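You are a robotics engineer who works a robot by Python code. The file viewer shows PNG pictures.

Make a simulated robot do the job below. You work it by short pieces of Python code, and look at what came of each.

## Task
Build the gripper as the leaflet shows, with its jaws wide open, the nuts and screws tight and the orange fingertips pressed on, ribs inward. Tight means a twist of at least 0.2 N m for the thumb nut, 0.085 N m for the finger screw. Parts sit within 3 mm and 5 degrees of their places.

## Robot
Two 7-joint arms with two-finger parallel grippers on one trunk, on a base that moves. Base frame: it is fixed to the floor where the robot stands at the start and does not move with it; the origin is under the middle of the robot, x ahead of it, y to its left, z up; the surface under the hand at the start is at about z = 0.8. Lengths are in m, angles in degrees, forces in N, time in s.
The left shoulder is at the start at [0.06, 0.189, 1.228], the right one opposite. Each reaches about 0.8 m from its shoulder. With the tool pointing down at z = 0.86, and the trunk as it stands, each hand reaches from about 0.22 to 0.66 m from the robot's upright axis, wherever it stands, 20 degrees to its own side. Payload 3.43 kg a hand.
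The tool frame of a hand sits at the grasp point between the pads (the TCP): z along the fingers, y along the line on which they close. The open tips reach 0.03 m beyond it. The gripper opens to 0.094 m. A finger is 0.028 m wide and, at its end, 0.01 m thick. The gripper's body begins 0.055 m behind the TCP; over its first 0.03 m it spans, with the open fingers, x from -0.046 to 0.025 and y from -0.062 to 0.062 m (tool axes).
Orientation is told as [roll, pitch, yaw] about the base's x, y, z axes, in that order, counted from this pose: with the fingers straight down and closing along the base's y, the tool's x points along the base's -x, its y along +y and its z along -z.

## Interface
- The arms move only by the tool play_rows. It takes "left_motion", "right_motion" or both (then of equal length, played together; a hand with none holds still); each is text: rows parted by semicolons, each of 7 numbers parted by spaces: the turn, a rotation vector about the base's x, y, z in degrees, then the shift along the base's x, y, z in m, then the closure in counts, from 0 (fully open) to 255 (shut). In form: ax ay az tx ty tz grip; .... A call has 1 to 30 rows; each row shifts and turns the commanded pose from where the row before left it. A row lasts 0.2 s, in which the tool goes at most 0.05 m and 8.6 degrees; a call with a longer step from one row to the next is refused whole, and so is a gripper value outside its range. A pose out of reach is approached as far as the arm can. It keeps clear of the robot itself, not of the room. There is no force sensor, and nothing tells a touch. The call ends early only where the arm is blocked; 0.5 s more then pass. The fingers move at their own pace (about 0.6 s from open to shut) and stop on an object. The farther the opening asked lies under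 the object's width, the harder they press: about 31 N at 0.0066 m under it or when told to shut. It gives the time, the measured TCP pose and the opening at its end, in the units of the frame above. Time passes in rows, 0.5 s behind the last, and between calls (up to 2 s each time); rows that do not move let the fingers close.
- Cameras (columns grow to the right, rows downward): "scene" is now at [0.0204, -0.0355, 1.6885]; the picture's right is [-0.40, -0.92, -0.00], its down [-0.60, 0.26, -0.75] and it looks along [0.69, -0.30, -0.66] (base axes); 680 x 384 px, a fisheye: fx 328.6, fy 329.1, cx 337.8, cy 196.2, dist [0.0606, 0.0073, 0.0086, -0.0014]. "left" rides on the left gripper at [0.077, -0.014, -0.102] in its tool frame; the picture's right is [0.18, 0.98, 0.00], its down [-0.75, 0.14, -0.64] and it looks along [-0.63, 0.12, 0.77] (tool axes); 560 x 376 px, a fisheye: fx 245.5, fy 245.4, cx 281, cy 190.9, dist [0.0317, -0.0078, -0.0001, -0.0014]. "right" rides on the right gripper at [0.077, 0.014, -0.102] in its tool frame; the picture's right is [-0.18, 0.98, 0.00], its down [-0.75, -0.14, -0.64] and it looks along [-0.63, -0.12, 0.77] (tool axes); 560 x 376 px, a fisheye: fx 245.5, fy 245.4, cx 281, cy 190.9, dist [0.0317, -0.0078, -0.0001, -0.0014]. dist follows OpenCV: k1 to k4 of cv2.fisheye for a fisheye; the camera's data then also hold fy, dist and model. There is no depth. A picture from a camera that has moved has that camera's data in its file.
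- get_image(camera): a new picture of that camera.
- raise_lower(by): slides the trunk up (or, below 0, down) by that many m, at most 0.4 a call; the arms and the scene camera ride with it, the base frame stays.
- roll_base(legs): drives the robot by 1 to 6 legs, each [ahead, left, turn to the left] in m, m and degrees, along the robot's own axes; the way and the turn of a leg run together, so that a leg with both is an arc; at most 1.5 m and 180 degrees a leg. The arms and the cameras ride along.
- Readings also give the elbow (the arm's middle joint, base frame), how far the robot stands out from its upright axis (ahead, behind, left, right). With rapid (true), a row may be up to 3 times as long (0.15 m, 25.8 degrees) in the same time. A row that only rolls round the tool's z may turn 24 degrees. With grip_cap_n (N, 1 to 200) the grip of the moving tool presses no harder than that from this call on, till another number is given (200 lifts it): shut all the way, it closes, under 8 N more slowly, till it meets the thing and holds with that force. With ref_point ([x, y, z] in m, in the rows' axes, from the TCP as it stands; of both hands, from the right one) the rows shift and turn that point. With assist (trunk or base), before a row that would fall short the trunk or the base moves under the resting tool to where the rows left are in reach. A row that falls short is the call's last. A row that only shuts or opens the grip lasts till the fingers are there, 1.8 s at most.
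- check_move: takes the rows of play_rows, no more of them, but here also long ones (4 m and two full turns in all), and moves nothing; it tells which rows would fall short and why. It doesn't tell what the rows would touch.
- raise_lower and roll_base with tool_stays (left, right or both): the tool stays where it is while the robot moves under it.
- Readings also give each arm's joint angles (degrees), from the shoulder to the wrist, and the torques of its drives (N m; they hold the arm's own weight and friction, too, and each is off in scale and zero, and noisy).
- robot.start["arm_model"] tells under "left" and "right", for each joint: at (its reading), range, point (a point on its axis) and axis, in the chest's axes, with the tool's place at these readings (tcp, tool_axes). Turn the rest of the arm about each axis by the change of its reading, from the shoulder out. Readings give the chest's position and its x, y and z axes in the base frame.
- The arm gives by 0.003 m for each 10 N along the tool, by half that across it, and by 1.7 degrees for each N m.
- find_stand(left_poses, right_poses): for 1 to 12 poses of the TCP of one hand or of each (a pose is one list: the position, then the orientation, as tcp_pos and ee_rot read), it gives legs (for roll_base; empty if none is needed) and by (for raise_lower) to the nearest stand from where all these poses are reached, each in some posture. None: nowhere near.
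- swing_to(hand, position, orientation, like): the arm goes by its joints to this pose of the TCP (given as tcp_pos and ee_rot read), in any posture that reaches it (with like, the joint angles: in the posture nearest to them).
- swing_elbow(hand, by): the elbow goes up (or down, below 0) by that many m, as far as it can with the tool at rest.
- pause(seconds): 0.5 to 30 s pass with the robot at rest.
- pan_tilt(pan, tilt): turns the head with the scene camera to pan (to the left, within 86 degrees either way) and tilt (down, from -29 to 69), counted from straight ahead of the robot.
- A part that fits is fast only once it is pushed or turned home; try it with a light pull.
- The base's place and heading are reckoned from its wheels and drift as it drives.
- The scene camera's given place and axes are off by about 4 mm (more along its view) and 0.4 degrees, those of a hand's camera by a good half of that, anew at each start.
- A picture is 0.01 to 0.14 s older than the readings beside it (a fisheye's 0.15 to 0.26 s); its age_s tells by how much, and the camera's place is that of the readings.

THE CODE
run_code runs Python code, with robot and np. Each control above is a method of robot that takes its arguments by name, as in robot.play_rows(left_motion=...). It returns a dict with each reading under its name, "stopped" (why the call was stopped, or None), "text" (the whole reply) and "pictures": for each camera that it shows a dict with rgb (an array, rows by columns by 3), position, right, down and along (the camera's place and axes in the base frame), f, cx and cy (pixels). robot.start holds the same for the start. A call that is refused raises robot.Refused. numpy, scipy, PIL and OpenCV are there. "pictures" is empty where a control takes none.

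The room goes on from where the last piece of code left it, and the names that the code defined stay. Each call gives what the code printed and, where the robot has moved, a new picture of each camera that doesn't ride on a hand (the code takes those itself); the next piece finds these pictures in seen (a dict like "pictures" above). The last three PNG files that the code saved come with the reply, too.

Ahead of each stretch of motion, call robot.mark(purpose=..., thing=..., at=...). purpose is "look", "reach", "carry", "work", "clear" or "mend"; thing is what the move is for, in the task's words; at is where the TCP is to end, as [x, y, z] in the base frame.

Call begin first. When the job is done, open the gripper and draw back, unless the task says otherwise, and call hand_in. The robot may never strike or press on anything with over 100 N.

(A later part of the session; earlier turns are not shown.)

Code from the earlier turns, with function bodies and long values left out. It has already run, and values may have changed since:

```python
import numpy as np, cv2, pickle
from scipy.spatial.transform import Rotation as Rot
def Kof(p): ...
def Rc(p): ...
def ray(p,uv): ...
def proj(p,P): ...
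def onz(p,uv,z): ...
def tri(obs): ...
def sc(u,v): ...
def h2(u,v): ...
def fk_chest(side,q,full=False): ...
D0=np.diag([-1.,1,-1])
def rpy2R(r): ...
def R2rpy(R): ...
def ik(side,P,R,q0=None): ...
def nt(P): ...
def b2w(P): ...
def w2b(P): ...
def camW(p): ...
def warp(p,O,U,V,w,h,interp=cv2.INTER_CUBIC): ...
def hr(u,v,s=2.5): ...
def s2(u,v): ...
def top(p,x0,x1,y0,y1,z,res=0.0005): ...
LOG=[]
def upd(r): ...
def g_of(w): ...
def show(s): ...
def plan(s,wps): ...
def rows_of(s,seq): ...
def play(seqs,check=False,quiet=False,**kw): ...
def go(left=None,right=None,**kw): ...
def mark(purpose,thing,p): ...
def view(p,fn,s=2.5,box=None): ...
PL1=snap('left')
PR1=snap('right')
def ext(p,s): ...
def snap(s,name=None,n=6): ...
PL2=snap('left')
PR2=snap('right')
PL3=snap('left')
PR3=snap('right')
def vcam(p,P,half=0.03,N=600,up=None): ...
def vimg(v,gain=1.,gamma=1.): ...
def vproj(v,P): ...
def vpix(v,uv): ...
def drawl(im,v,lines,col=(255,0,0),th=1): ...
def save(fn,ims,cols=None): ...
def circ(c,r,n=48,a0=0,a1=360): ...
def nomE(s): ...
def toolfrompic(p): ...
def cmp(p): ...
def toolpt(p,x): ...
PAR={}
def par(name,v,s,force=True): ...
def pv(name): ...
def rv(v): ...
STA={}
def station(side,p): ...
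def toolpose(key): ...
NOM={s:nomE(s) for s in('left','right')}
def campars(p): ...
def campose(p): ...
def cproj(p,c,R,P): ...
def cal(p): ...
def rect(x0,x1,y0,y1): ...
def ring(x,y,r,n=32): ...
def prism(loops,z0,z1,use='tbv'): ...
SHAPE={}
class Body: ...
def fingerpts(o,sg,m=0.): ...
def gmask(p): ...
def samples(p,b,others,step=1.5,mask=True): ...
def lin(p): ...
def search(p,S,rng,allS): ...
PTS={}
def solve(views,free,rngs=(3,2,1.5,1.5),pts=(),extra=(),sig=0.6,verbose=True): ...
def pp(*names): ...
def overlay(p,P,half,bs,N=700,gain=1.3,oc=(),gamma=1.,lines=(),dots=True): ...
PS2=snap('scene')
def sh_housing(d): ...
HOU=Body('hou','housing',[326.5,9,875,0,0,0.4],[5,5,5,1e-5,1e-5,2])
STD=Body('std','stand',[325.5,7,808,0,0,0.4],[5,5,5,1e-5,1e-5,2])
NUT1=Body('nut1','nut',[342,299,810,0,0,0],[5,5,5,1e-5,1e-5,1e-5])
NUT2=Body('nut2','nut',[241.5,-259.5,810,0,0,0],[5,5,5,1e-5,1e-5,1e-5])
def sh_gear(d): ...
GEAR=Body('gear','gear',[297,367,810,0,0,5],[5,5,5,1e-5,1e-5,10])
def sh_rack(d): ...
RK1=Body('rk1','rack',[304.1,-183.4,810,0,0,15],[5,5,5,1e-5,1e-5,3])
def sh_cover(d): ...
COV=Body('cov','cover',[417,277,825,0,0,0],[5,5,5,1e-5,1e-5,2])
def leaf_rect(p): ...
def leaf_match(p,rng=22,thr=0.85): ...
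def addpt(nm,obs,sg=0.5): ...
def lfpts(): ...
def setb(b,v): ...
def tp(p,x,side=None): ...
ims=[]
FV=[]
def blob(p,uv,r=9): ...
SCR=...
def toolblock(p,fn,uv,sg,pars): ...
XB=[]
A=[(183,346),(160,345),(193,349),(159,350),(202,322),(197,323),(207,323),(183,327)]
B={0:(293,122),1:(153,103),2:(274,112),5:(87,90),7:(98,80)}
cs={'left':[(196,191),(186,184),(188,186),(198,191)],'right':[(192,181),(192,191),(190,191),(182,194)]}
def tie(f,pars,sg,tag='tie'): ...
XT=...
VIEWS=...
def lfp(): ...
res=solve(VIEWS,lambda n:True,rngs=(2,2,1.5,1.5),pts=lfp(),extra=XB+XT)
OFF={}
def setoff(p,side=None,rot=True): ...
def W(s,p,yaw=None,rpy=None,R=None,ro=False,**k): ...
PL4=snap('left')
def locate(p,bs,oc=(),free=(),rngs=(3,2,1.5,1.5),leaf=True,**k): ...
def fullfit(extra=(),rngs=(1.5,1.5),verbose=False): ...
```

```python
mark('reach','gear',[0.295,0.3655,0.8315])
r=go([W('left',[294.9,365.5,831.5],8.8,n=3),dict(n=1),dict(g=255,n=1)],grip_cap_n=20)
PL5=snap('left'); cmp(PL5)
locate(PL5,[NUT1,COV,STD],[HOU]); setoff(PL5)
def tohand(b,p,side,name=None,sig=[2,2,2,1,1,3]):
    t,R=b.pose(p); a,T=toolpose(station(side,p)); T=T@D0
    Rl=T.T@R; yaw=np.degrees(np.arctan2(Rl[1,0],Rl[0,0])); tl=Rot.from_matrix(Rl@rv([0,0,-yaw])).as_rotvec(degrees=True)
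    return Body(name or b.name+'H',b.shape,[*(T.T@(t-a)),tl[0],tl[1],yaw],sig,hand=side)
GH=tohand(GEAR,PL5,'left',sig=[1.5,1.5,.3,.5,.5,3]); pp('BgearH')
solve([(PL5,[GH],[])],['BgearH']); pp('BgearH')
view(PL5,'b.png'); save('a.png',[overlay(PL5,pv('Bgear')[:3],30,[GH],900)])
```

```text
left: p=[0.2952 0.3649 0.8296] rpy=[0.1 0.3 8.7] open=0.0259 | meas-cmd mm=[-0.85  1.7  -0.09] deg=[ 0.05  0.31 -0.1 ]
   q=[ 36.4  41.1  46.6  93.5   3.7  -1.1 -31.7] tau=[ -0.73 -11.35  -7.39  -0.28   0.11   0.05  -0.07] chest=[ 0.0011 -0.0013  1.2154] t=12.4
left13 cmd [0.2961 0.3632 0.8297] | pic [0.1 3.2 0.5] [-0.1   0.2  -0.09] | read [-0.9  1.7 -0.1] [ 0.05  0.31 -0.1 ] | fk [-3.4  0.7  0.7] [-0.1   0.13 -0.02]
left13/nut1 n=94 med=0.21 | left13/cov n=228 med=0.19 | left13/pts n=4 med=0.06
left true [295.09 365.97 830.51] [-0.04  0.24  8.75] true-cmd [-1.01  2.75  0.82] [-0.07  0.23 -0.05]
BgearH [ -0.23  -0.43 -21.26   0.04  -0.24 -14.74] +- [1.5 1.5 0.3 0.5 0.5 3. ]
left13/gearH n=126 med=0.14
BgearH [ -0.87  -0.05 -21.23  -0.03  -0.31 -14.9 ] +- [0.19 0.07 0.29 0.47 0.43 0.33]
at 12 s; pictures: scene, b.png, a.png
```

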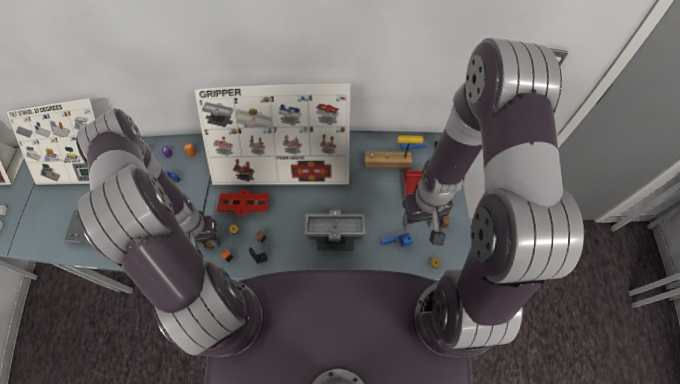

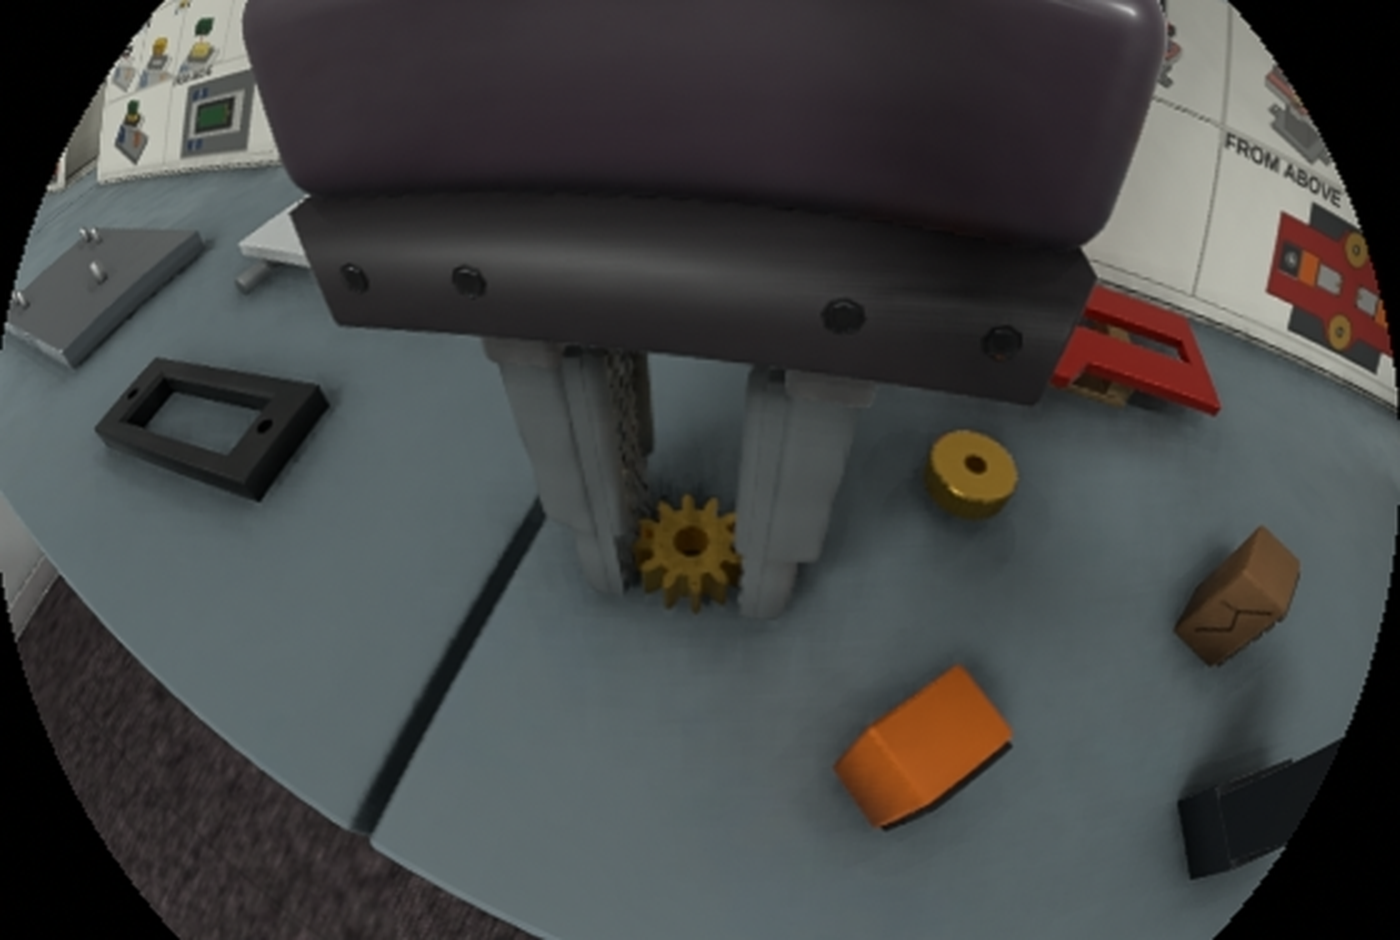

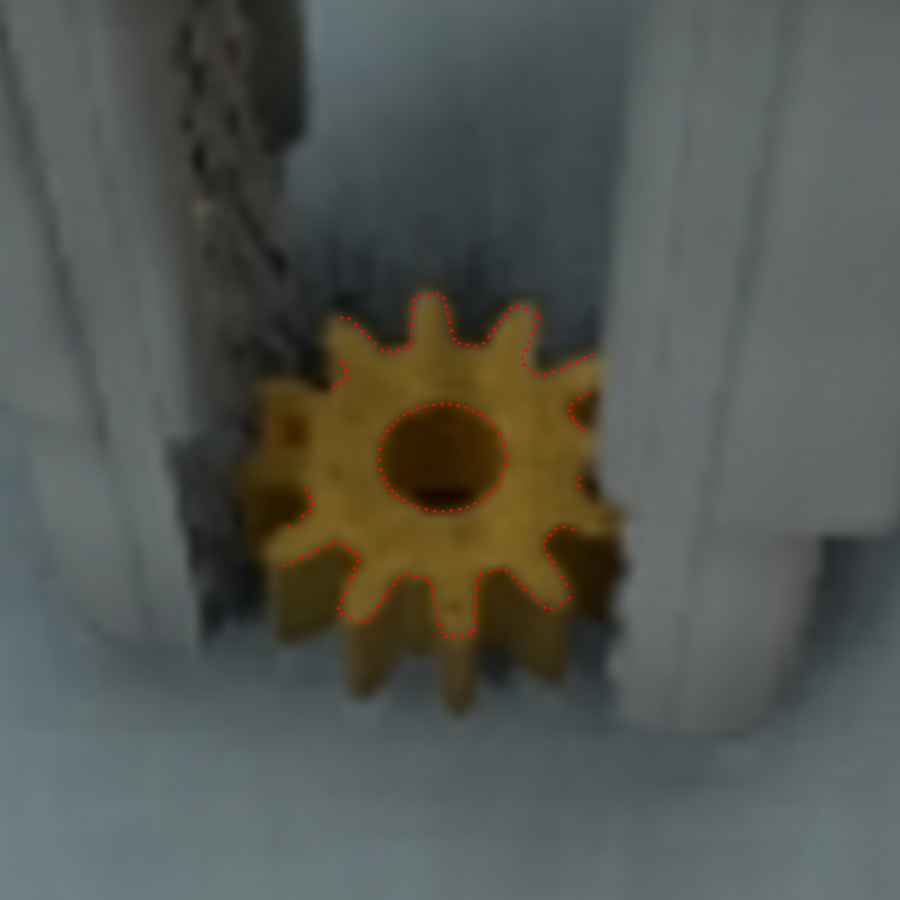

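```python
def tcp_for(bh,pos,yaw,level=False):
    """hand pose (true, mm) that puts the held body at pos with this yaw"""
    v=pv('B'+bh.name); Rl=(rv([v[3],v[4],0]) if level else np.eye(3))@rv([0,0,v[5]])
    T=rv([0,0,yaw])@Rl.T
    return np.array(pos,float)-T@v[:3], T@D0
def HP(x,y,z):
    t,R=HOU.pose(); return t+R@np.array([x,y,z],float)
def hyaw(): return pv('Bhou')[5]
P,R=tcp_for(GH,HP(0,0,22),hyaw()-30); print(P,R2rpy(R))
wp=[W('left',[295,364,880],8,n=3),W('left',[305,290,940],2,n=3),W('left',[328,70,940],-12,n=6),W('left',P,R=R,n=4)]
go(wp,check=True)
mark('carry','gear onto the pin',P/1000)
r=go(wp)
PL6=snap('left'); PR6=snap('right'); cmp(PL6);cmp(PR6)
solve([(PL6,[GH],[])],['BgearH']); pp('BgearH')
locate(PL6,[HOU,STD],[GH]); setoff(PL6)
locate(PR6,[HOU,STD,RK1,NUT2],[GH]); setoff(PR6)
view(PL6,'b.png'); save('a.png',[overlay(PL6,HP(0,0,0),60,[HOU,GH],800),overlay(PR6,HP(0,0,0),60,[HOU,GH],800)])
```

```text
[330.8028  11.7707 919.5635] [  0.       0.     -15.1194]
every row is in reach
left: p=[0.3312 0.0116 0.9181] rpy=[ -0.3   0.3 -14.9] open=0.0259 | meas-cmd mm=[-0.64  2.54 -0.65] deg=[-0.21  0.37  0.22]
   q=[-33.5  26.8  41.6  99.2   1.2  12.5  16.9] tau=[ -0.2  -11.15  -8.39  -1.85   0.04   0.06  -0.02] chest=[ 0.0012 -0.001   1.213 ] t=16.6
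left14 cmd [0.3318 0.009  0.9187] | pic [0.8 3.1 1. ] [-0.11  0.28  0.12] | read [-0.6  2.5 -0.6] [-0.21  0.37  0.22] | fk [-3.   2.5  0.8] [-0.17  0.23  0.07]
right15 cmd [ 0.31 -0.19  0.95] | pic [-1.5 -0.1 -0.2] [-0.14 -0.22  0.04] | read [-0.1 -0.   1.4] [-0.15 -0.24 -0.1 ] | fk [-3.1  0.8  2. ] [-0.18 -0.31 -0.12]
left14/gearH n=124 med=0.18
BgearH [ -0.71  -0.03 -21.27   0.02  -0.28 -14.72] +- [0.2  0.07 0.29 0.48 0.45 0.39]
left14/hou n=811 med=0.17 | left14/std n=113 med=0.42 | left14/pts n=2 med=0.07
left true [330.99   9.99 919.85] [ -0.22   0.3  -15.07] true-cmd [-0.83  0.97  1.11] [-0.13  0.35  0.05]
right15/hou n=489 med=0.12 | right15/std n=104 med=0.15 | right15/rk1 n=238 med=0.13 | right15/nut2 n=84 med=0.17 | right15/pts n=2 med=0.06
right true [ 309.   -190.74  951.52] [-0.22 -0.17 11.94] true-cmd [-1.   -0.74  1.52] [-0.18 -0.21 -0.06]
at 17 s; pictures: scene, b.png, a.png
```

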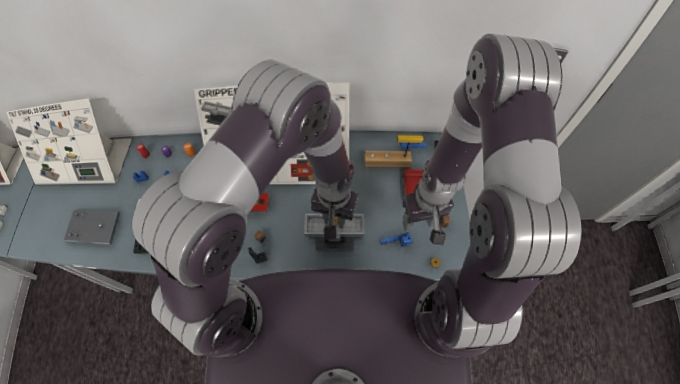

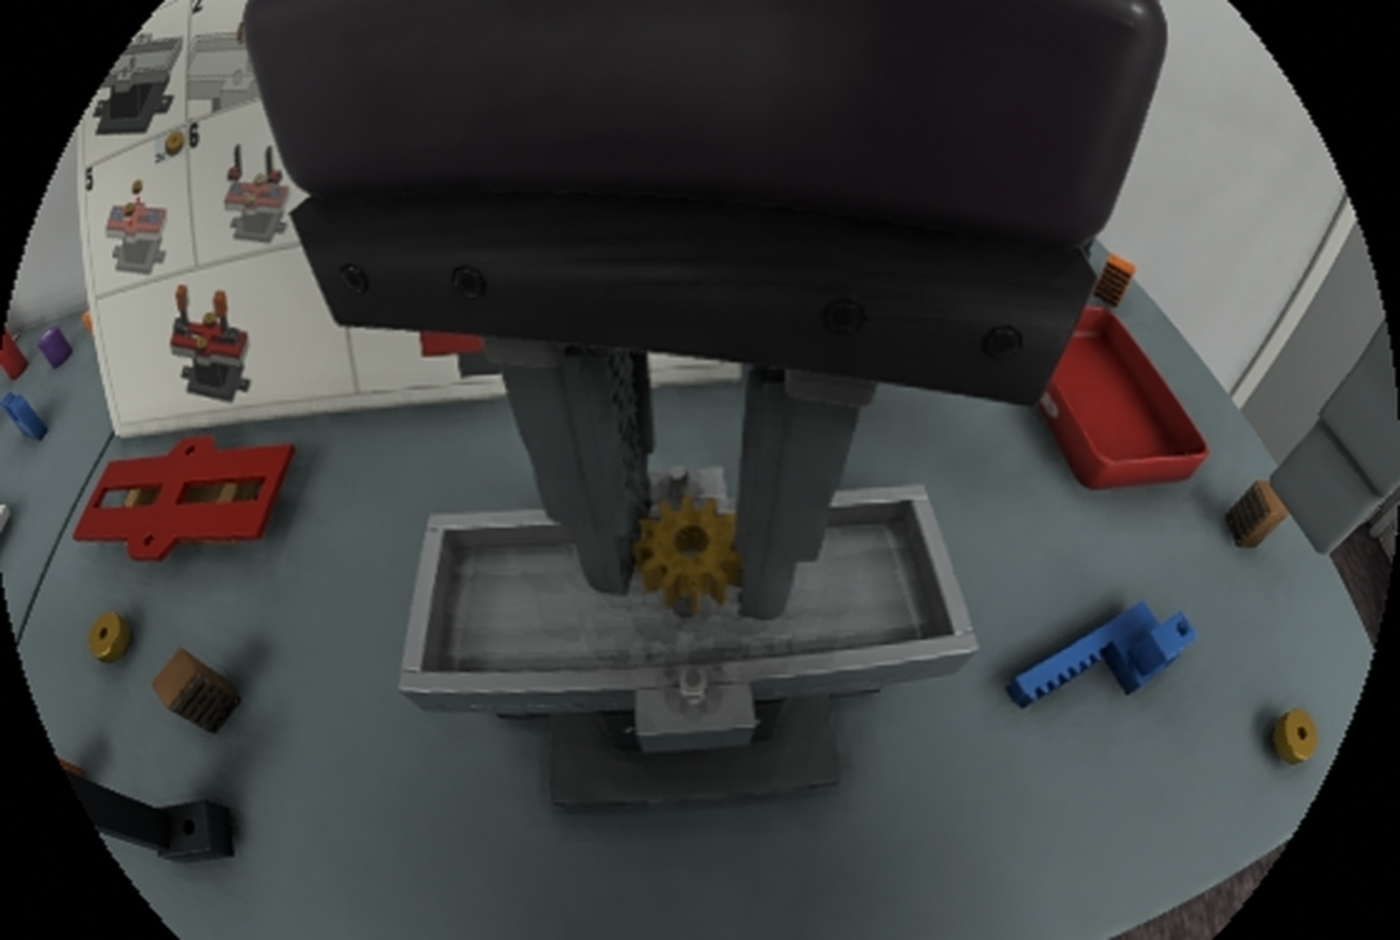

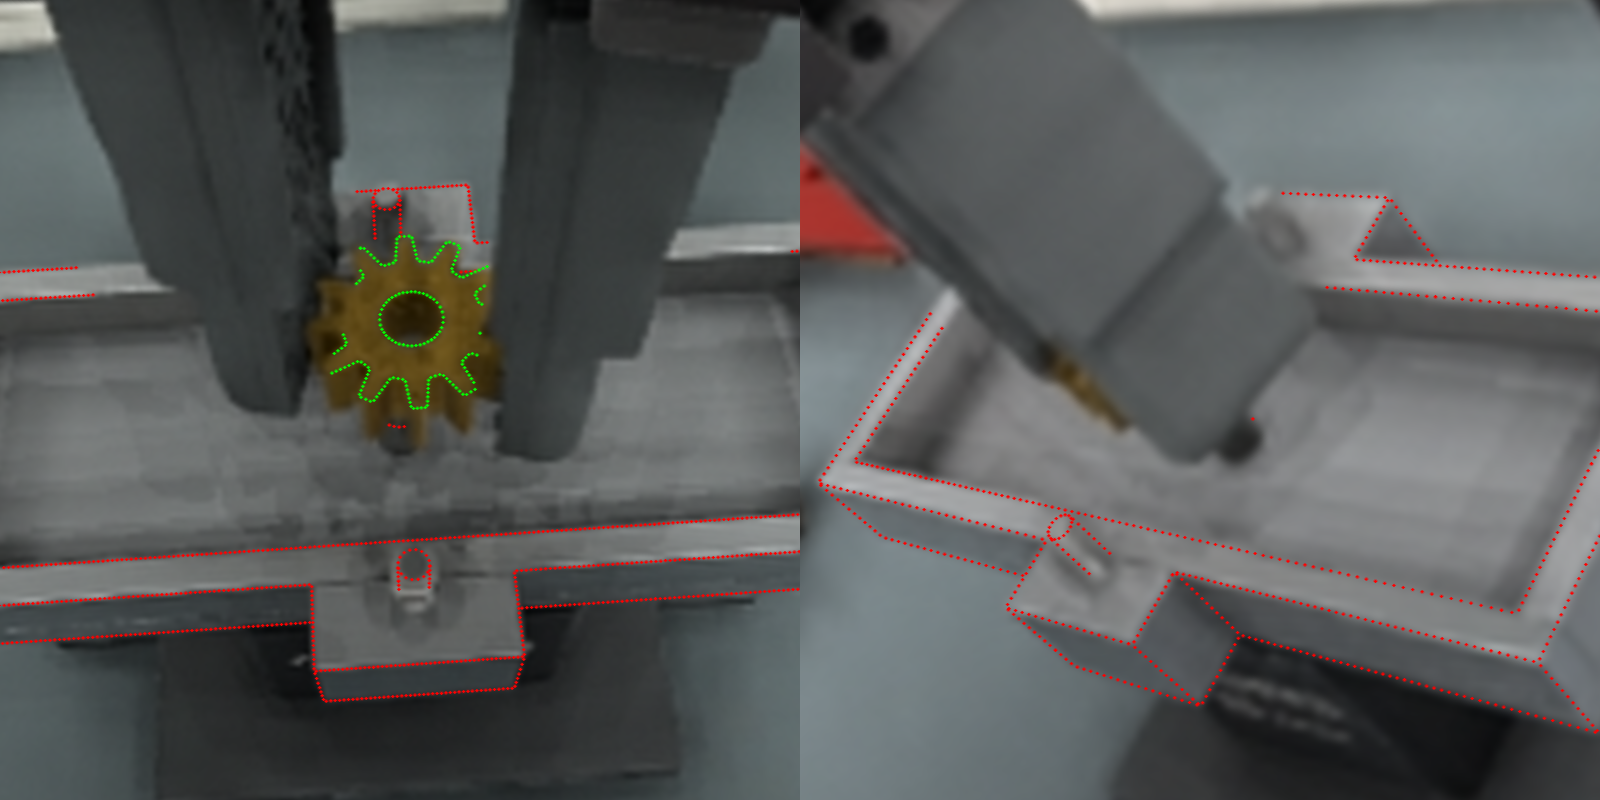

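```python
par('Dhousing',pv('Dhousing'),PAR['Dhousing']['s'])
VIEWS+=[(PL5,[NUT1,COV,GH],[HOU]),(PL6,[HOU,STD,COV,NUT1,NUT2,RK1,GH],[]),(PR6,[HOU,STD,RK1,NUT2],[GH])]
PAR['BgearH']['s'][2]=1.5
def gz():
    t,R=GH.pose(PL5); return t[2]-pv('Bgear')[2]
XT.append(tie(gz,['BgearH','Bgear',station('left',PL5)],0.15))
res=fullfit(rngs=(2,1.5,1.5,1.2),verbose=True)
pp('Eleft','Eright','Gtip',*STA,*[k for k in PAR if k[0] in 'BD'])
def rel(b,p,ref=None):
    t,R=b.pose(p); t0,R0=(ref or HOU).pose(p); Rl=R0.T@R; yaw=np.degrees(np.arctan2(Rl[1,0],Rl[0,0]))
    return np.r_[R0.T@(t-t0),Rot.from_matrix(Rl@rv([0,0,-yaw])).as_rotvec(degrees=True)[:2],yaw]
print('gear rel housing',rel(GH,PL6)); setoff(PL6); setoff(PR6)
save('a.png',[overlay(PL6,pv('Brk1')[:3]+[5,25,5],50,[RK1],700),overlay(PL6,HP(0,-50,0),40,[HOU],700,oc=[GH]),overlay(PL6,pv('Bcov')[:3],75,[NUT1,COV],700),overlay(PL6,HP(-30,0,0),20,[],700,gain=1.8)],2)
print([L['robot x, y, heading'] for L in LOG])
```

```text
left0/cov n=483 med=0.12 | left7/cov n=402 med=0.14 | left9/cov n=234 med=0.20 | left9/gear n=115 med=0.11 | left9/nut1 n=27 med=0.29 | left9/std n=64 med=0.18 | right1/hou n=143 med=0.11 | right1/std n=45 med=0.22 | right1/rk1 n=125 med=0.27 | right1/nut2 n=52 med=0.18 | right8/hou n=321 med=0.13 | right8/std n=70 med=0.22 | right8/rk1 n=146 med=0.20 | right8/nut2 n=52 med=0.19 | right10/hou n=616 med=0.12 | right10/std n=96 med=0.17 | right10/rk1 n=235 med=0.12 | right10/nut2 n=84 med=0.15 | right10/cov n=253 med=0.23 | right10/nut1 n=15 med=0.29 | scene11/hou n=319 med=0.28 | scene11/cov n=272 med=0.29 | scene11/nut1 n=50 med=0.11 | scene11/nut2 n=50 med=0.28 | left12/gear n=169 med=0.13 | left12/nut1 n=63 med=0.15 | left12/cov n=248 med=0.18 | left13/nut1 n=94 med=0.20 | left13/cov n=224 med=0.16 | left13/gearH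 n=131 med=0.14 | left14/hou n=803 med=0.15 | left14/std n=112 med=0.27 | left14/cov n=420 med=0.17 | left14/nut1 n=56 med=0.15 | left14/nut2 n=47 med=0.16 | left14/rk1 n=201 med=0.13 | left14/gearH n=126 med=0.19 | right15/hou n=489 med=0.12 | right15/std n=103 med=0.17 | right15/rk1 n=237 med=0.12 | right15/nut2 n=84 med=0.15 | left0/pts n=28 med=0.03 | left7/pts n=40 med=0.03 | left9/pts n=18 med=0.04 | right1/pts n=24 med=0.04 | right8/pts n=34 med=0.04 | scene11/pts n=38 med=0.09 | left12/pts n=4 med=0.06 | right10/pts n=8 med=0.04 | left13/pts n=4 med=0.04 | right15/pts n=2 med=0.02 | left14/pts n=2 med=0.06 | left/Gtip n=14 med=0.58 | right/Gtip n=12 med=0.31 | left/Gscrew n=8 med=0.09 | right/Gscrew n=8 med=0.18 | x/tie n=6 med=0.12
Eleft [ 0.37 -1.89  0.82 -0.14 -0.05  0.09] +- [0.52 0.2  0.67 0.05 0.07 0.06]
Eright [-0.25 -1.21  0.15 -0.06 -0.41  0.12] +- [0.53 0.17 0.67 0.05 0.07 0.05]
Gtip [ 13.42   0.88  29.87 -13.36] +- [0.43 0.21 0.38 0.52]
Tr8.8 [-0.41  1.43  1.26  0.    0.01  0.01] +- [0.31 0.32 0.31 0.05 0.05 0.04]
Tl8.8 [-1.16  0.93 -0.52  0.04  0.01 -0.01] +- [0.35 0.35 0.37 0.05 0.06 0.04]
Tl4.0 [ 0.14  0.63 -0.63  0.02  0.01  0.06] +- [0.41 0.37 0.36 0.06 0.06 0.04]
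Tr4.0 [ 0.48  0.17  0.28  0.02 -0.04 -0.02] +- [0.49 0.49 0.56 0.05 0.06 0.05]
Tl5.8 [ 0.47 -1.13 -1.62 -0.01 -0.01 -0.01] +- [0.4  0.36 0.34 0.05 0.06 0.04]
Tr5.8 [ 0.39 -0.27 -0.4  -0.03 -0.   -0.01] +- [0.43 0.42 0.5  0.05 0.05 0.04]
Tl10.2 [ 0.26 -0.46  0.81 -0.04 -0.02 -0.03] +- [0.36 0.34 0.36 0.06 0.06 0.05]
Tr10.2 [0. 0. 0. 0. 0. 0.] +- [0.7  0.7  0.7  0.07 0.07 0.07]
Tl12.4 [-0.    0.64  0.16 -0.03 -0.01  0.04] +- [0.41 0.36 0.39 0.06 0.06 0.05]
Tr12.4 [0. 0. 0. 0. 0. 0.] +- [0.7  0.7  0.7  0.07 0.07 0.07]
Tl16.6 [-0.39 -1.31  0.55  0.01 -0.02 -0.09] +- [0.28 0.33 0.3  0.05 0.06 0.05]
Tr16.6 [ 0.24 -0.51  0.49 -0.01  0.02 -0.02] +- [0.32 0.33 0.31 0.05 0.06 0.04]
Dhousing [27.87 76.08 22.45 70.38 10.5  17.6  39.8  14.02 29.9   1.98 10.93  4.   -1.24] +- [0.05 0.11 0.05 0.11 2.   0.11 0.07 0.07 0.12 0.08 0.29 0.21 0.37]
Bhou [330.22  12.32 875.99   0.     0.    -0.04] +- [0.57 0.29 0.72 0.   0.   0.05]
Dstand [44.62 50.03  8.   20.   25.  ] +- [0.16 0.12 3.   0.   0.  ]
Bstd [330.09  12.27 805.11   0.     0.     0.13] +- [0.59 0.29 0.76 0.   0.   0.12]
Dnut [12.29  3.29 10.  ] +- [0.05 0.07 0.  ]
Bnut1 [339.11 300.56 812.07   0.     0.     0.  ] +- [0.62 0.35 0.76 0.   0.   0.  ]
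Bnut2 [ 245.04 -259.32  811.97    0.      0.      0.  ] +- [0.61 0.35 0.76 0.   0.   0.  ]
Dgear [13.53  9.18  4.24 10.    1.02  1.48] +- [0.13 0.09 0.05 0.   0.08 0.07]
Bgear [295.04 365.62 809.     0.     0.    -6.04] +- [0.62 0.41 0.88 0.   0.   0.26]
Drack [ 7.02 11.86 18.55 -4.96  2.86 22.02 12.13 14.98 14.92 66.97 14.5  10.92 64.23  6.31 10.    0.69  2.22] +- [0.07 0.13 0.25 0.21 0.12 0.13 0.15 0.18 0.18 0.26 0.18 0.26 0.23 0.05 0.   0.22 0.17]
Brk1 [ 307.27 -182.77  809.26    0.      0.     15.03] +- [0.6  0.32 0.76 0.   0.   0.13]
Dcover [28.14 76.02 40.04 20.18 11.77 30.19  3.34  7.61  8.41 67.62  3.  ] +- [0.06 0.11 0.14 0.26 0.29 0.2  0.15 0.05 0.14 0.16 0.  ]
Bcov [420.32 282.77 818.74   0.     0.    -0.07] +- [0.62 0.36 0.75 0.   0.   0.07]
BgearH [ -0.67  -0.1  -21.15  -0.05  -0.3  -14.94] +- [0.61 0.18 0.86 0.46 0.41 0.26]
gear rel housing [ -0.0042  -1.8204  22.4367  -0.2765   0.0127 -29.9504]
left true [331.    10.48 919.57] [ -0.22   0.24 -15.06] true-cmd [-0.82  1.46  0.83] [-0.15  0.29  0.06]
right true [ 309.05 -190.43  951.33] [-0.21 -0.18 11.94] true-cmd [-0.95 -0.43  1.33] [-0.16 -0.22 -0.06]
[[0.2353, 0.0026, -50.6], [0.2352, 0.0027, -50.5], [0.2352, 0.0027, -50.5], [0.2352, 0.0027, -50.5], [0.2352, 0.0027, -50.5], [0.2352, 0.0027, -50.5]]
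at 17 s; pictures: a.png
```

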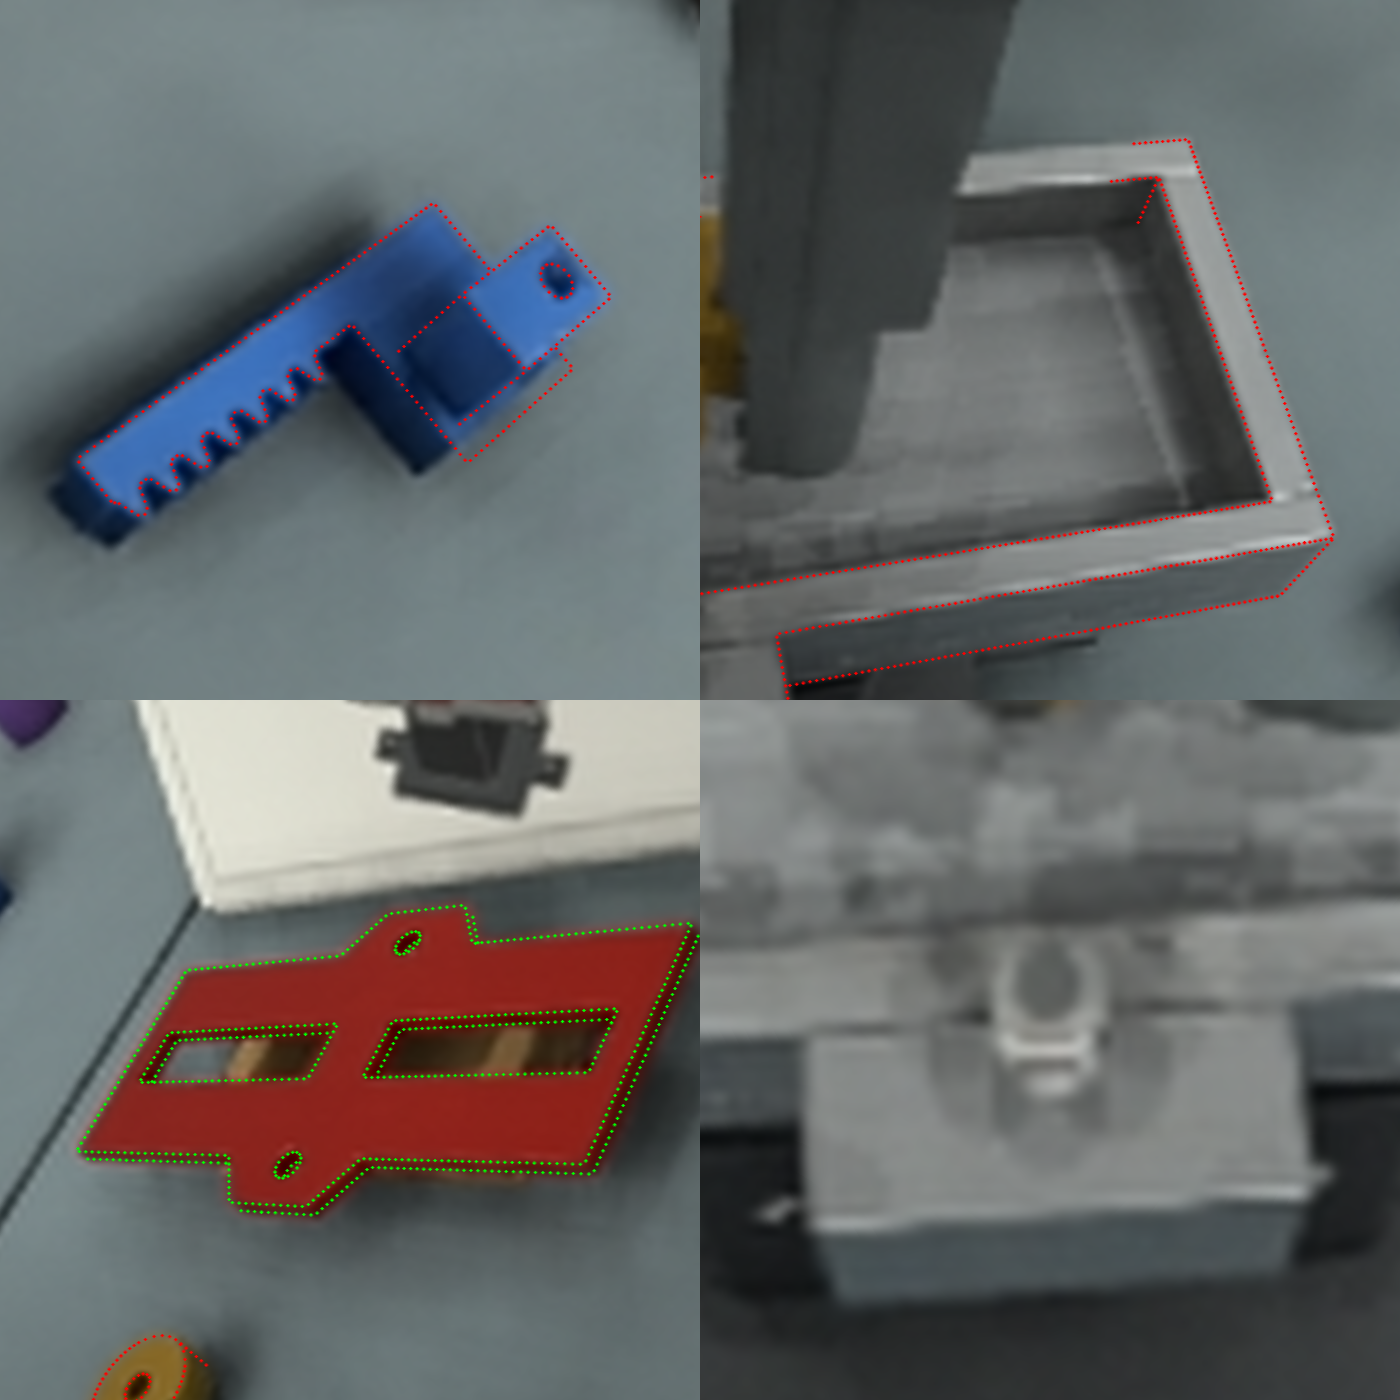

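```python
def sh_housing(d):
    Lx,Ly,lx,ly,dep,ht,ex,ey,sx,sr,sh,pr_,ph=d
    outer=np.array([[-Lx,-Ly],[Lx,-Ly],[Lx,-ey],[ex,-ey],[ex,ey],[Lx,ey],[Lx,Ly],[-Lx,Ly],[-Lx,ey],[-ex,ey],[-ex,-ey],[-Lx,-ey]])
    return [prism([outer,rect(-lx,lx,-ly,ly)[::-1]],-dep,0,'tv'),prism(outer,-ht,-dep,'bv'),prism(ring(sx,0,2.9,16),0,sh,''),prism(ring(-sx,0,2.9,16),0,sh,''),prism(ring(0,0,3.9,16),-dep,ph,'')]
SHAPE['housing']=sh_housing
PAR['Drack']['v'][6]=PAR['Drack']['m'][6]=9.5; PAR['Drack']['s'][6]=1e-5
P,R=tcp_for(GH,HP(0,0,11),hyaw()-30)
mark('carry','gear onto the pin',P/1000)
r=go([W('left',P,R=R,n=2),dict(n=1)])
PL7=snap('left'); cmp(PL7)
locate(PL7,[HOU,STD,COV,NUT1,NUT2,RK1],[GH]); setoff(PL7); print('gear rel housing',rel(GH,PL7))
def hline(pts): return np.array([HP(*q) for q in pts])
ims=[]
for p in (PL7,PR3):
    ims.append(overlay(p,HP(10,-50,-5),30,[],700,gain=1.7,lines=[hline([[22.45,y0,z],[22.45,y0-6,z]]) for y0,z in[(-35,-10),(-43,-11),(-51,-12),(-59,-13)]]))
SHAPE['gear2']=lambda d:[prism(sh_gear(d)[0]['loops'],-d[3],0,'tb')]; par('Dgear2',pv('Dgear'),[1e-5,1e-5,1e-5,1,1e-5,1e-5]); G2=Body('g2','gear2',pv('BgearH'),1e-5,hand='left')
solve([(PL5,[G2],[]),(PL6,[G2],[]),(PL7,[G2],[])],['Dgear2']); pp('Dgear2')
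ims+=[overlay(PL7,HP(0,0,5),25,[G2],700,gain=1.7),overlay(PL7,HP(0,0,0),80,[HOU,GH],700)]
save('a.png',ims,2)
```

```text
left: p=[0.3317 0.0127 0.908 ] rpy=[ -0.1  -0.1 -15.1] open=0.0259 | meas-cmd mm=[-0.01  1.9   0.69] deg=[-0.12 -0.07  0.01]
   q=[-33.3  30.1  40.3  99.6  -0.2   9.8  18. ] tau=[  0.02 -11.87  -8.18  -1.32   0.11   0.01  -0.07] chest=[ 0.0022 -0.0018  1.2162] t=17.7
left16 cmd [0.3317 0.0108 0.9073] | pic [0.9 4.2 1.1] [-0.02 -0.1   0.  ] | read [-0.   1.9  0.7] [-0.12 -0.07  0.01] | fk [-1.6  2.4  1.8] [-0.08 -0.18 -0.01]
left16/hou n=806 med=0.16 | left16/std n=129 med=0.31 | left16/cov n=435 med=0.16 | left16/nut1 n=56 med=0.20 | left16/nut2 n=24 med=0.23 | left16/rk1 n=206 med=0.12
left true [331.13  12.83 907.83] [ -0.03  -0.11 -15.09] true-cmd [-0.58  2.05  0.52] [-0.06 -0.1   0.02]
gear rel housing [  0.2713   0.5643  10.6926  -0.1871  -0.3744 -29.9818]
left13/g2 n=169 med=0.15 | left14/g2 n=168 med=0.19 | left16/g2 n=169 med=0.16
Dgear2 [13.53  9.18  4.24 11.15  1.02  1.48] +- [0.   0.   0.   0.16 0.   0.  ]
at 18 s; pictures: scene, a.png
```

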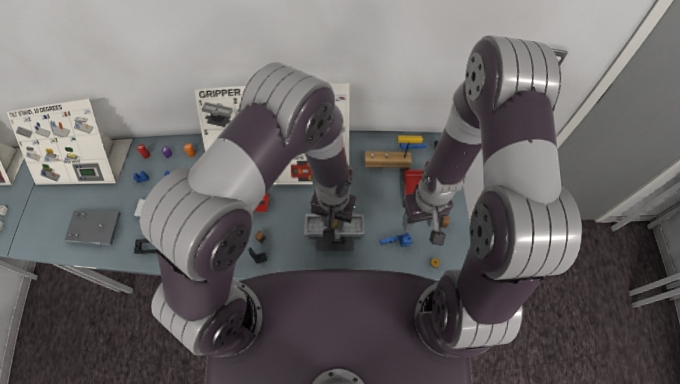

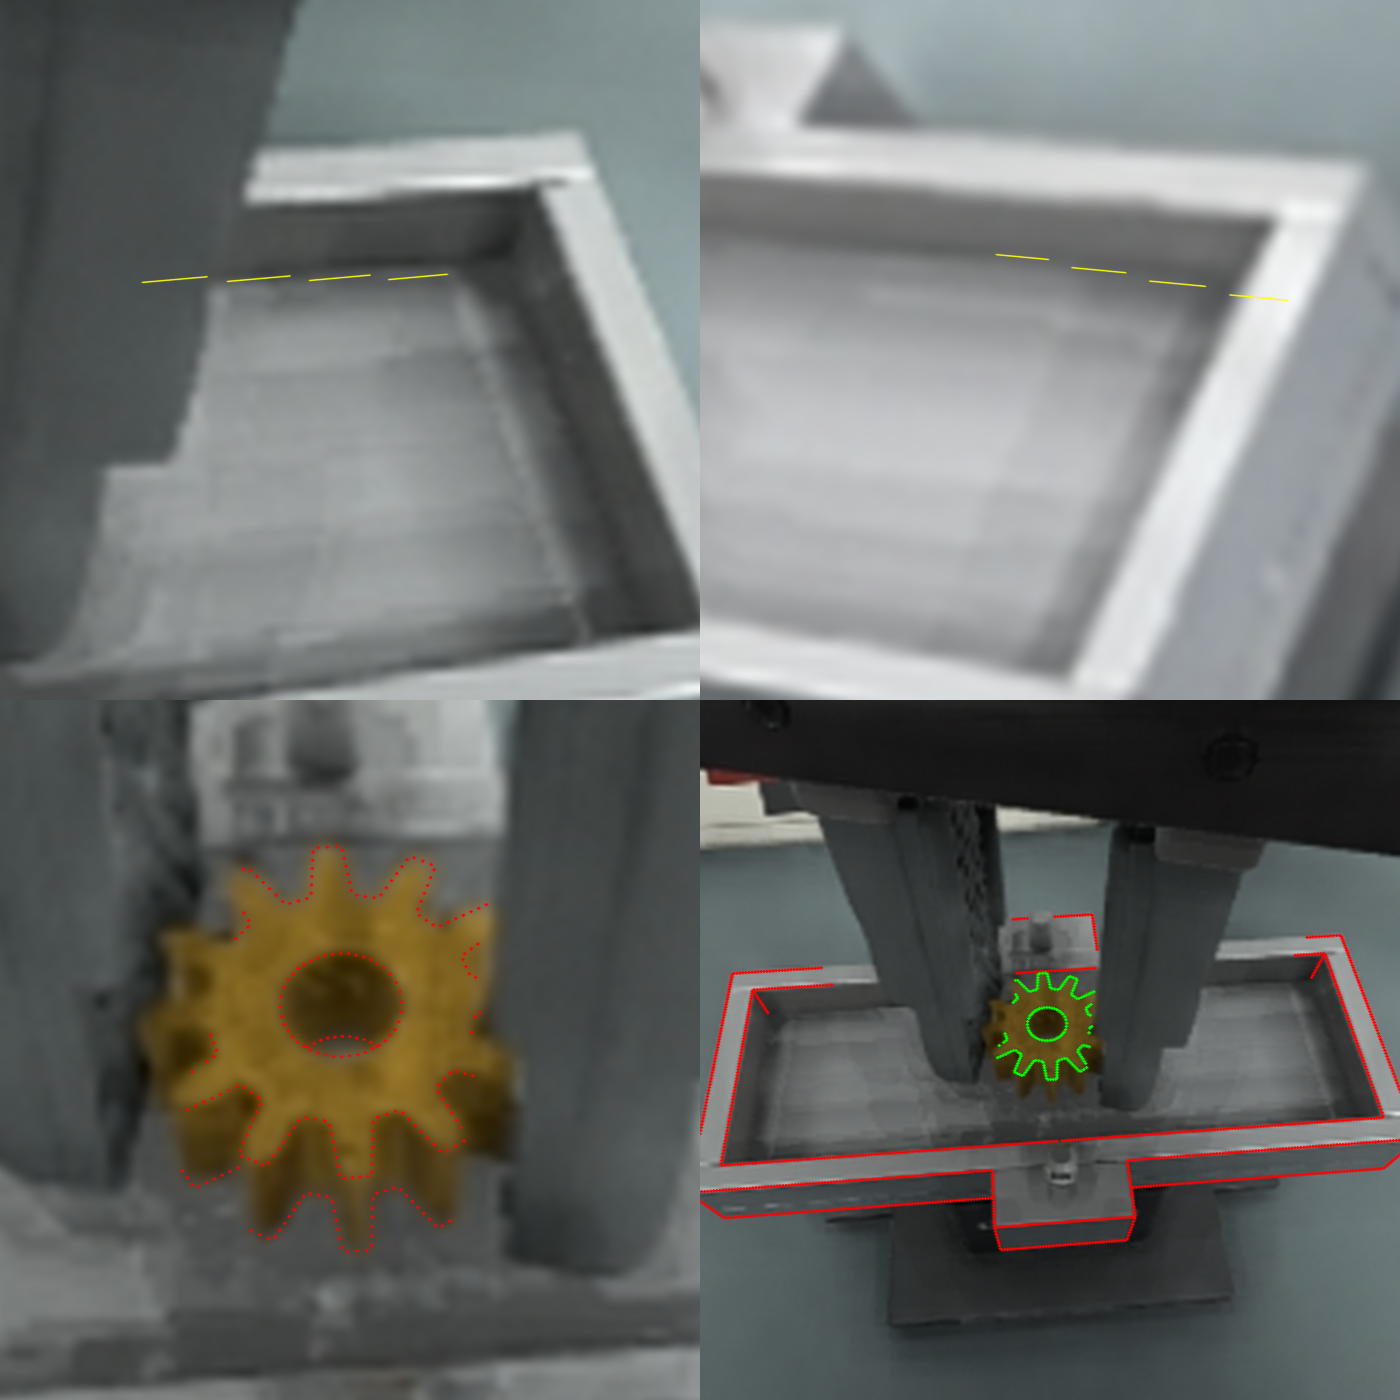

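```python
for k in('Dgear',): PAR[k]['v'][3]=PAR[k]['m'][3]=11
PAR['Drack']['v'][14]=PAR['Drack']['m'][14]=11
PAR['Dhousing']['v'][4]=PAR['Dhousing']['m'][4]=11.6
P1,R=tcp_for(GH,HP(0,0,10),hyaw()-30);P2,_=tcp_for(GH,HP(0,0,-0.2),hyaw()-30)
mark('carry','gear onto the pin',P2/1000)
r=go([W('left',P1,R=R,n=1),W('left',P2,n=4)])
PL8=snap('left'); cmp(PL8)
locate(PL8,[HOU,STD,COV,NUT1,RK1],[GH]); setoff(PL8); 
G3=Body('g3','gear',pv('BgearH'),[1,1,1,2,2,3],hand='left'); solve([(PL8,[G3],[HOU])],['Bg3']); pp('BgearH','Bg3')
print('gear rel housing',rel(GH,PL8),rel(G3,PL8))
save('a.png',[overlay(PL8,HP(0,0,0),30,[GH],700,gain=1.7),overlay(PL8,HP(0,0,0),80,[HOU,GH],700)])
```

```text
left: p=[0.3305 0.0123 0.896 ] rpy=[ -0.1  -0.1 -15.1] open=0.0259 | meas-cmd mm=[-0.95  2.15 -0.42] deg=[-0.12 -0.07  0.01]
   q=[-33.4  31.9  40.9  98.4   0.    8.6  17.9] tau=[ -0.1  -11.25  -7.61  -0.96  -0.04   0.21   0.02] chest=[ 0.0022 -0.002   1.2162] t=18.9
left17 cmd [0.3315 0.0102 0.8964] | pic [0.8 3.3 1.9] [-0.07 -0.11  0.02] | read [-1.   2.1 -0.4] [-0.12 -0.07  0.01] | fk [-2.1  2.4  1.7] [-0.1  -0.16 -0.01]
left17/hou n=823 med=0.16 | left17/std n=119 med=0.22 | left17/cov n=429 med=0.17 | left17/nut1 n=56 med=0.18 | left17/rk1 n=212 med=0.12
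left true [330.85  12.64 898.59] [ -0.07  -0.13 -15.09] true-cmd [-0.63  2.44  2.17] [-0.1  -0.11  0.01]
left17/g3 n=134 med=0.14
BgearH [ -0.67  -0.1  -21.15  -0.05  -0.3  -14.94] +- [0.61 0.18 0.86 0.46 0.41 0.26]
Bg3 [ -0.72  -0.1  -20.96  -0.43  -0.07 -14.93] +- [0.44 0.1  0.7  1.15 0.78 0.37]
gear rel housing [ -0.0044   0.3564   1.4513  -0.2241  -0.3912 -29.9874] [ -0.0565   0.3716   1.6352  -0.5326  -0.0723 -29.983 ]
at 19 s; pictures: scene, a.png
```

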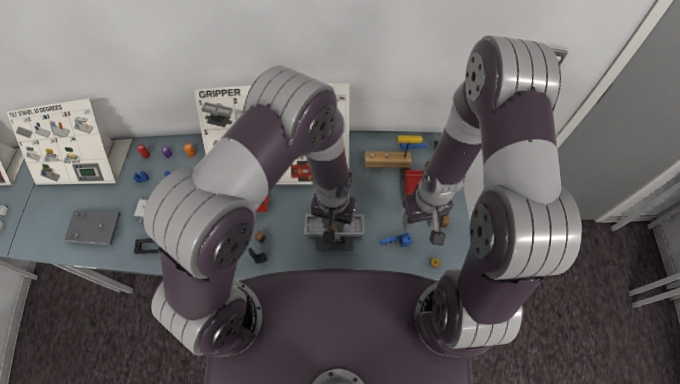

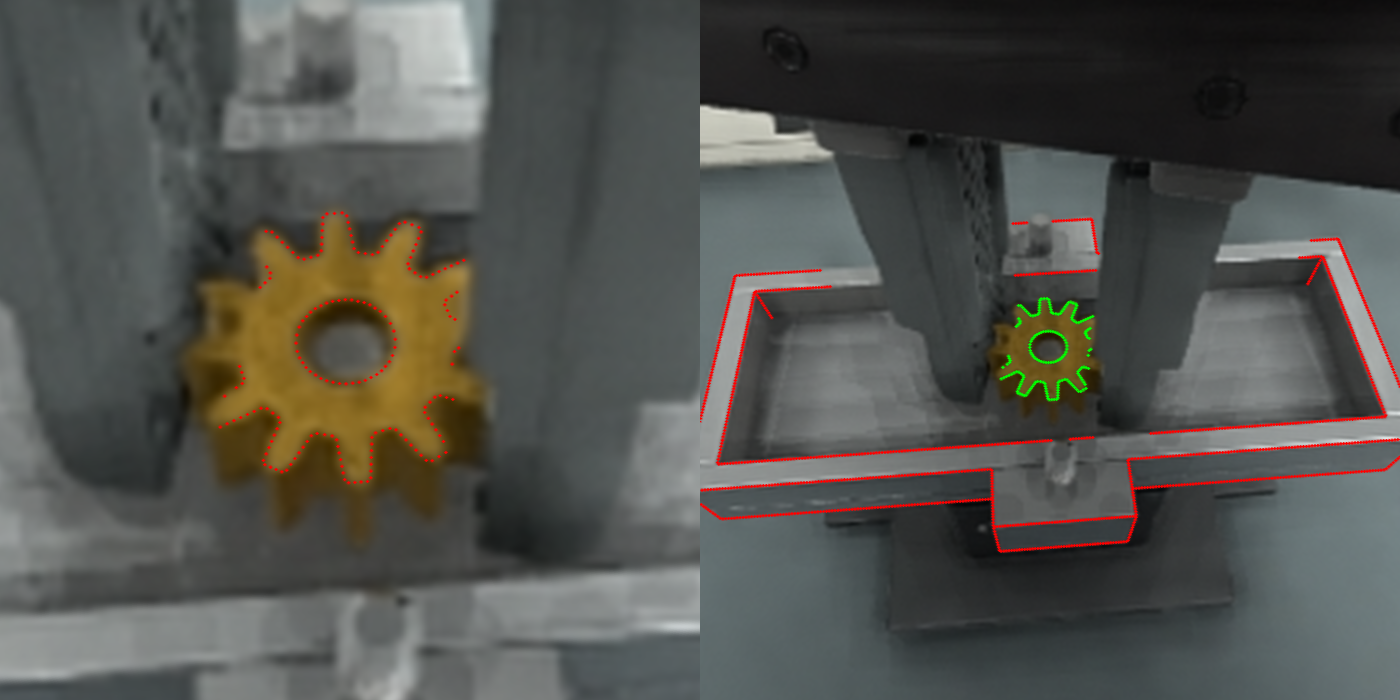

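```python
mark('carry','gear onto the pin',P2/1000)
r=go([dict(d=[0,0,-0.0016],n=1),dict(n=1),dict(g=g_of(0.032),n=1)])
rk=pv('Brk1')
Lw=[dict(d=[0,0,0.035],n=3),W('left',[360,120,975],-45,g=g_of(0.06),n=5),W('left',[410,265,960],-90,g=0,n=7)]
Rw=[dict(n=8),W('right',[rk[0],rk[1],872],rk[5],g=g_of(0.040),n=6)]
go(Lw,Rw,check=True)
mark('reach','first rack (left hand clears toward the cover)',[rk[0]/1000,rk[1]/1000,0.872])
r=go(Lw,Rw)
PL9=snap('left');PR9=snap('right'); cmp(PL9);cmp(PR9)
locate(PR9,[HOU,STD,RK1,NUT2]); setoff(PR9)
locate(PL9,[COV,NUT1,STD],[HOU]); setoff(PL9)
GS=Body('gs','gear',[*HP(0,0,-0.6),0,0,0],[.3,.3,1.5,1e-5,1e-5,5])
solve([(PR9,[GS],[HOU])],['Bgs']); print(rel(GS,PR9))
view(PL9,'b.png');view(PR9,'c.png')
save('a.png',[overlay(PR9,HP(0,0,0),40,[GS,HOU],700),overlay(PR9,rk[:3]+[5,25,5],50,[RK1],700)])
```

```text
left: p=[0.3308 0.0119 0.8965] rpy=[ -0.1   0.  -15. ] open=0.0320 | meas-cmd mm=[-0.69  1.68  1.68] deg=[-0.1   0.03  0.11]
   q=[-33.4  32.1  40.9  98.3  -0.1   8.7  18. ] tau=[ -1.1  -10.24  -7.59  -1.45   0.13   0.07  -0.03] chest=[ 0.002  -0.0016  1.2162] t=19.9
every row is in reach
left: p=[0.4103 0.265  0.9588] rpy=[ -0.2   0.2 -89.8] open=0.0937 | meas-cmd mm=[-0.36  2.39  0.97] deg=[0.2 0.2 0.2]
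   q=[  11.8   29.3   25.4  104.    -0.4   21.3 -101.6] tau=[ -0.48 -11.92  -8.67  -2.46   0.03   0.08  -0.01] chest=[ 0.0026 -0.0004  1.2021] t=24.2
right: p=[ 0.3056 -0.1824  0.8725] rpy=[-0.1  0.  15.1] open=0.0398 | meas-cmd mm=[-2.6  -0.05  1.83] deg=[-0.1  -0.03  0.07]
   q=[-1.3 16.  64.  99.7 -8.1  0.  -5.4] tau=[-0.15 -7.6  -6.05 -1.23  0.    0.1   0.13] chest=[ 0.0026 -0.0004  1.2021] t=24.2
left18 cmd [0.4106 0.2626 0.9578] | pic [0.2 3.1 2.4] [0.2  0.12 0.07] | read [-0.4  2.4  1. ] [0.2 0.2 0.2] | fk [-1.3  3.   1.8] [0.08 0.05 0.21]
right19 cmd [ 0.3082 -0.1823  0.8707] | pic [-1.7  0.3  2.5] [ 0.08 -0.25  0.14] | read [-2.6 -0.1  1.8] [-0.1  -0.03  0.07] | fk [-3.   1.2  2.7] [-0.05 -0.29  0.15]
right19/hou n=495 med=0.11 | right19/std n=128 med=0.12 | right19/rk1 n=232 med=0.24 | right19/nut2 n=88 med=0.24
right true [ 306.23 -182.15  872.65] [-0.05 -0.18 15.15] true-cmd [-2.    0.18  1.98] [-0.   -0.19  0.12]
left18/cov n=632 med=0.18 | left18/nut1 n=84 med=0.20 | left18/std n=4 med=0.15 | left18/pts n=6 med=0.09
left true [411.4  266.1  959.16] [ -0.18   0.16 -89.81] true-cmd [0.77 3.54 1.34] [0.16 0.18 0.19]
right19/gs n=97 med=0.16
[-0.016   0.0033 -0.7033  0.      0.      0.2844]
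at 24 s; pictures: scene, b.png, c.png, a.png
```

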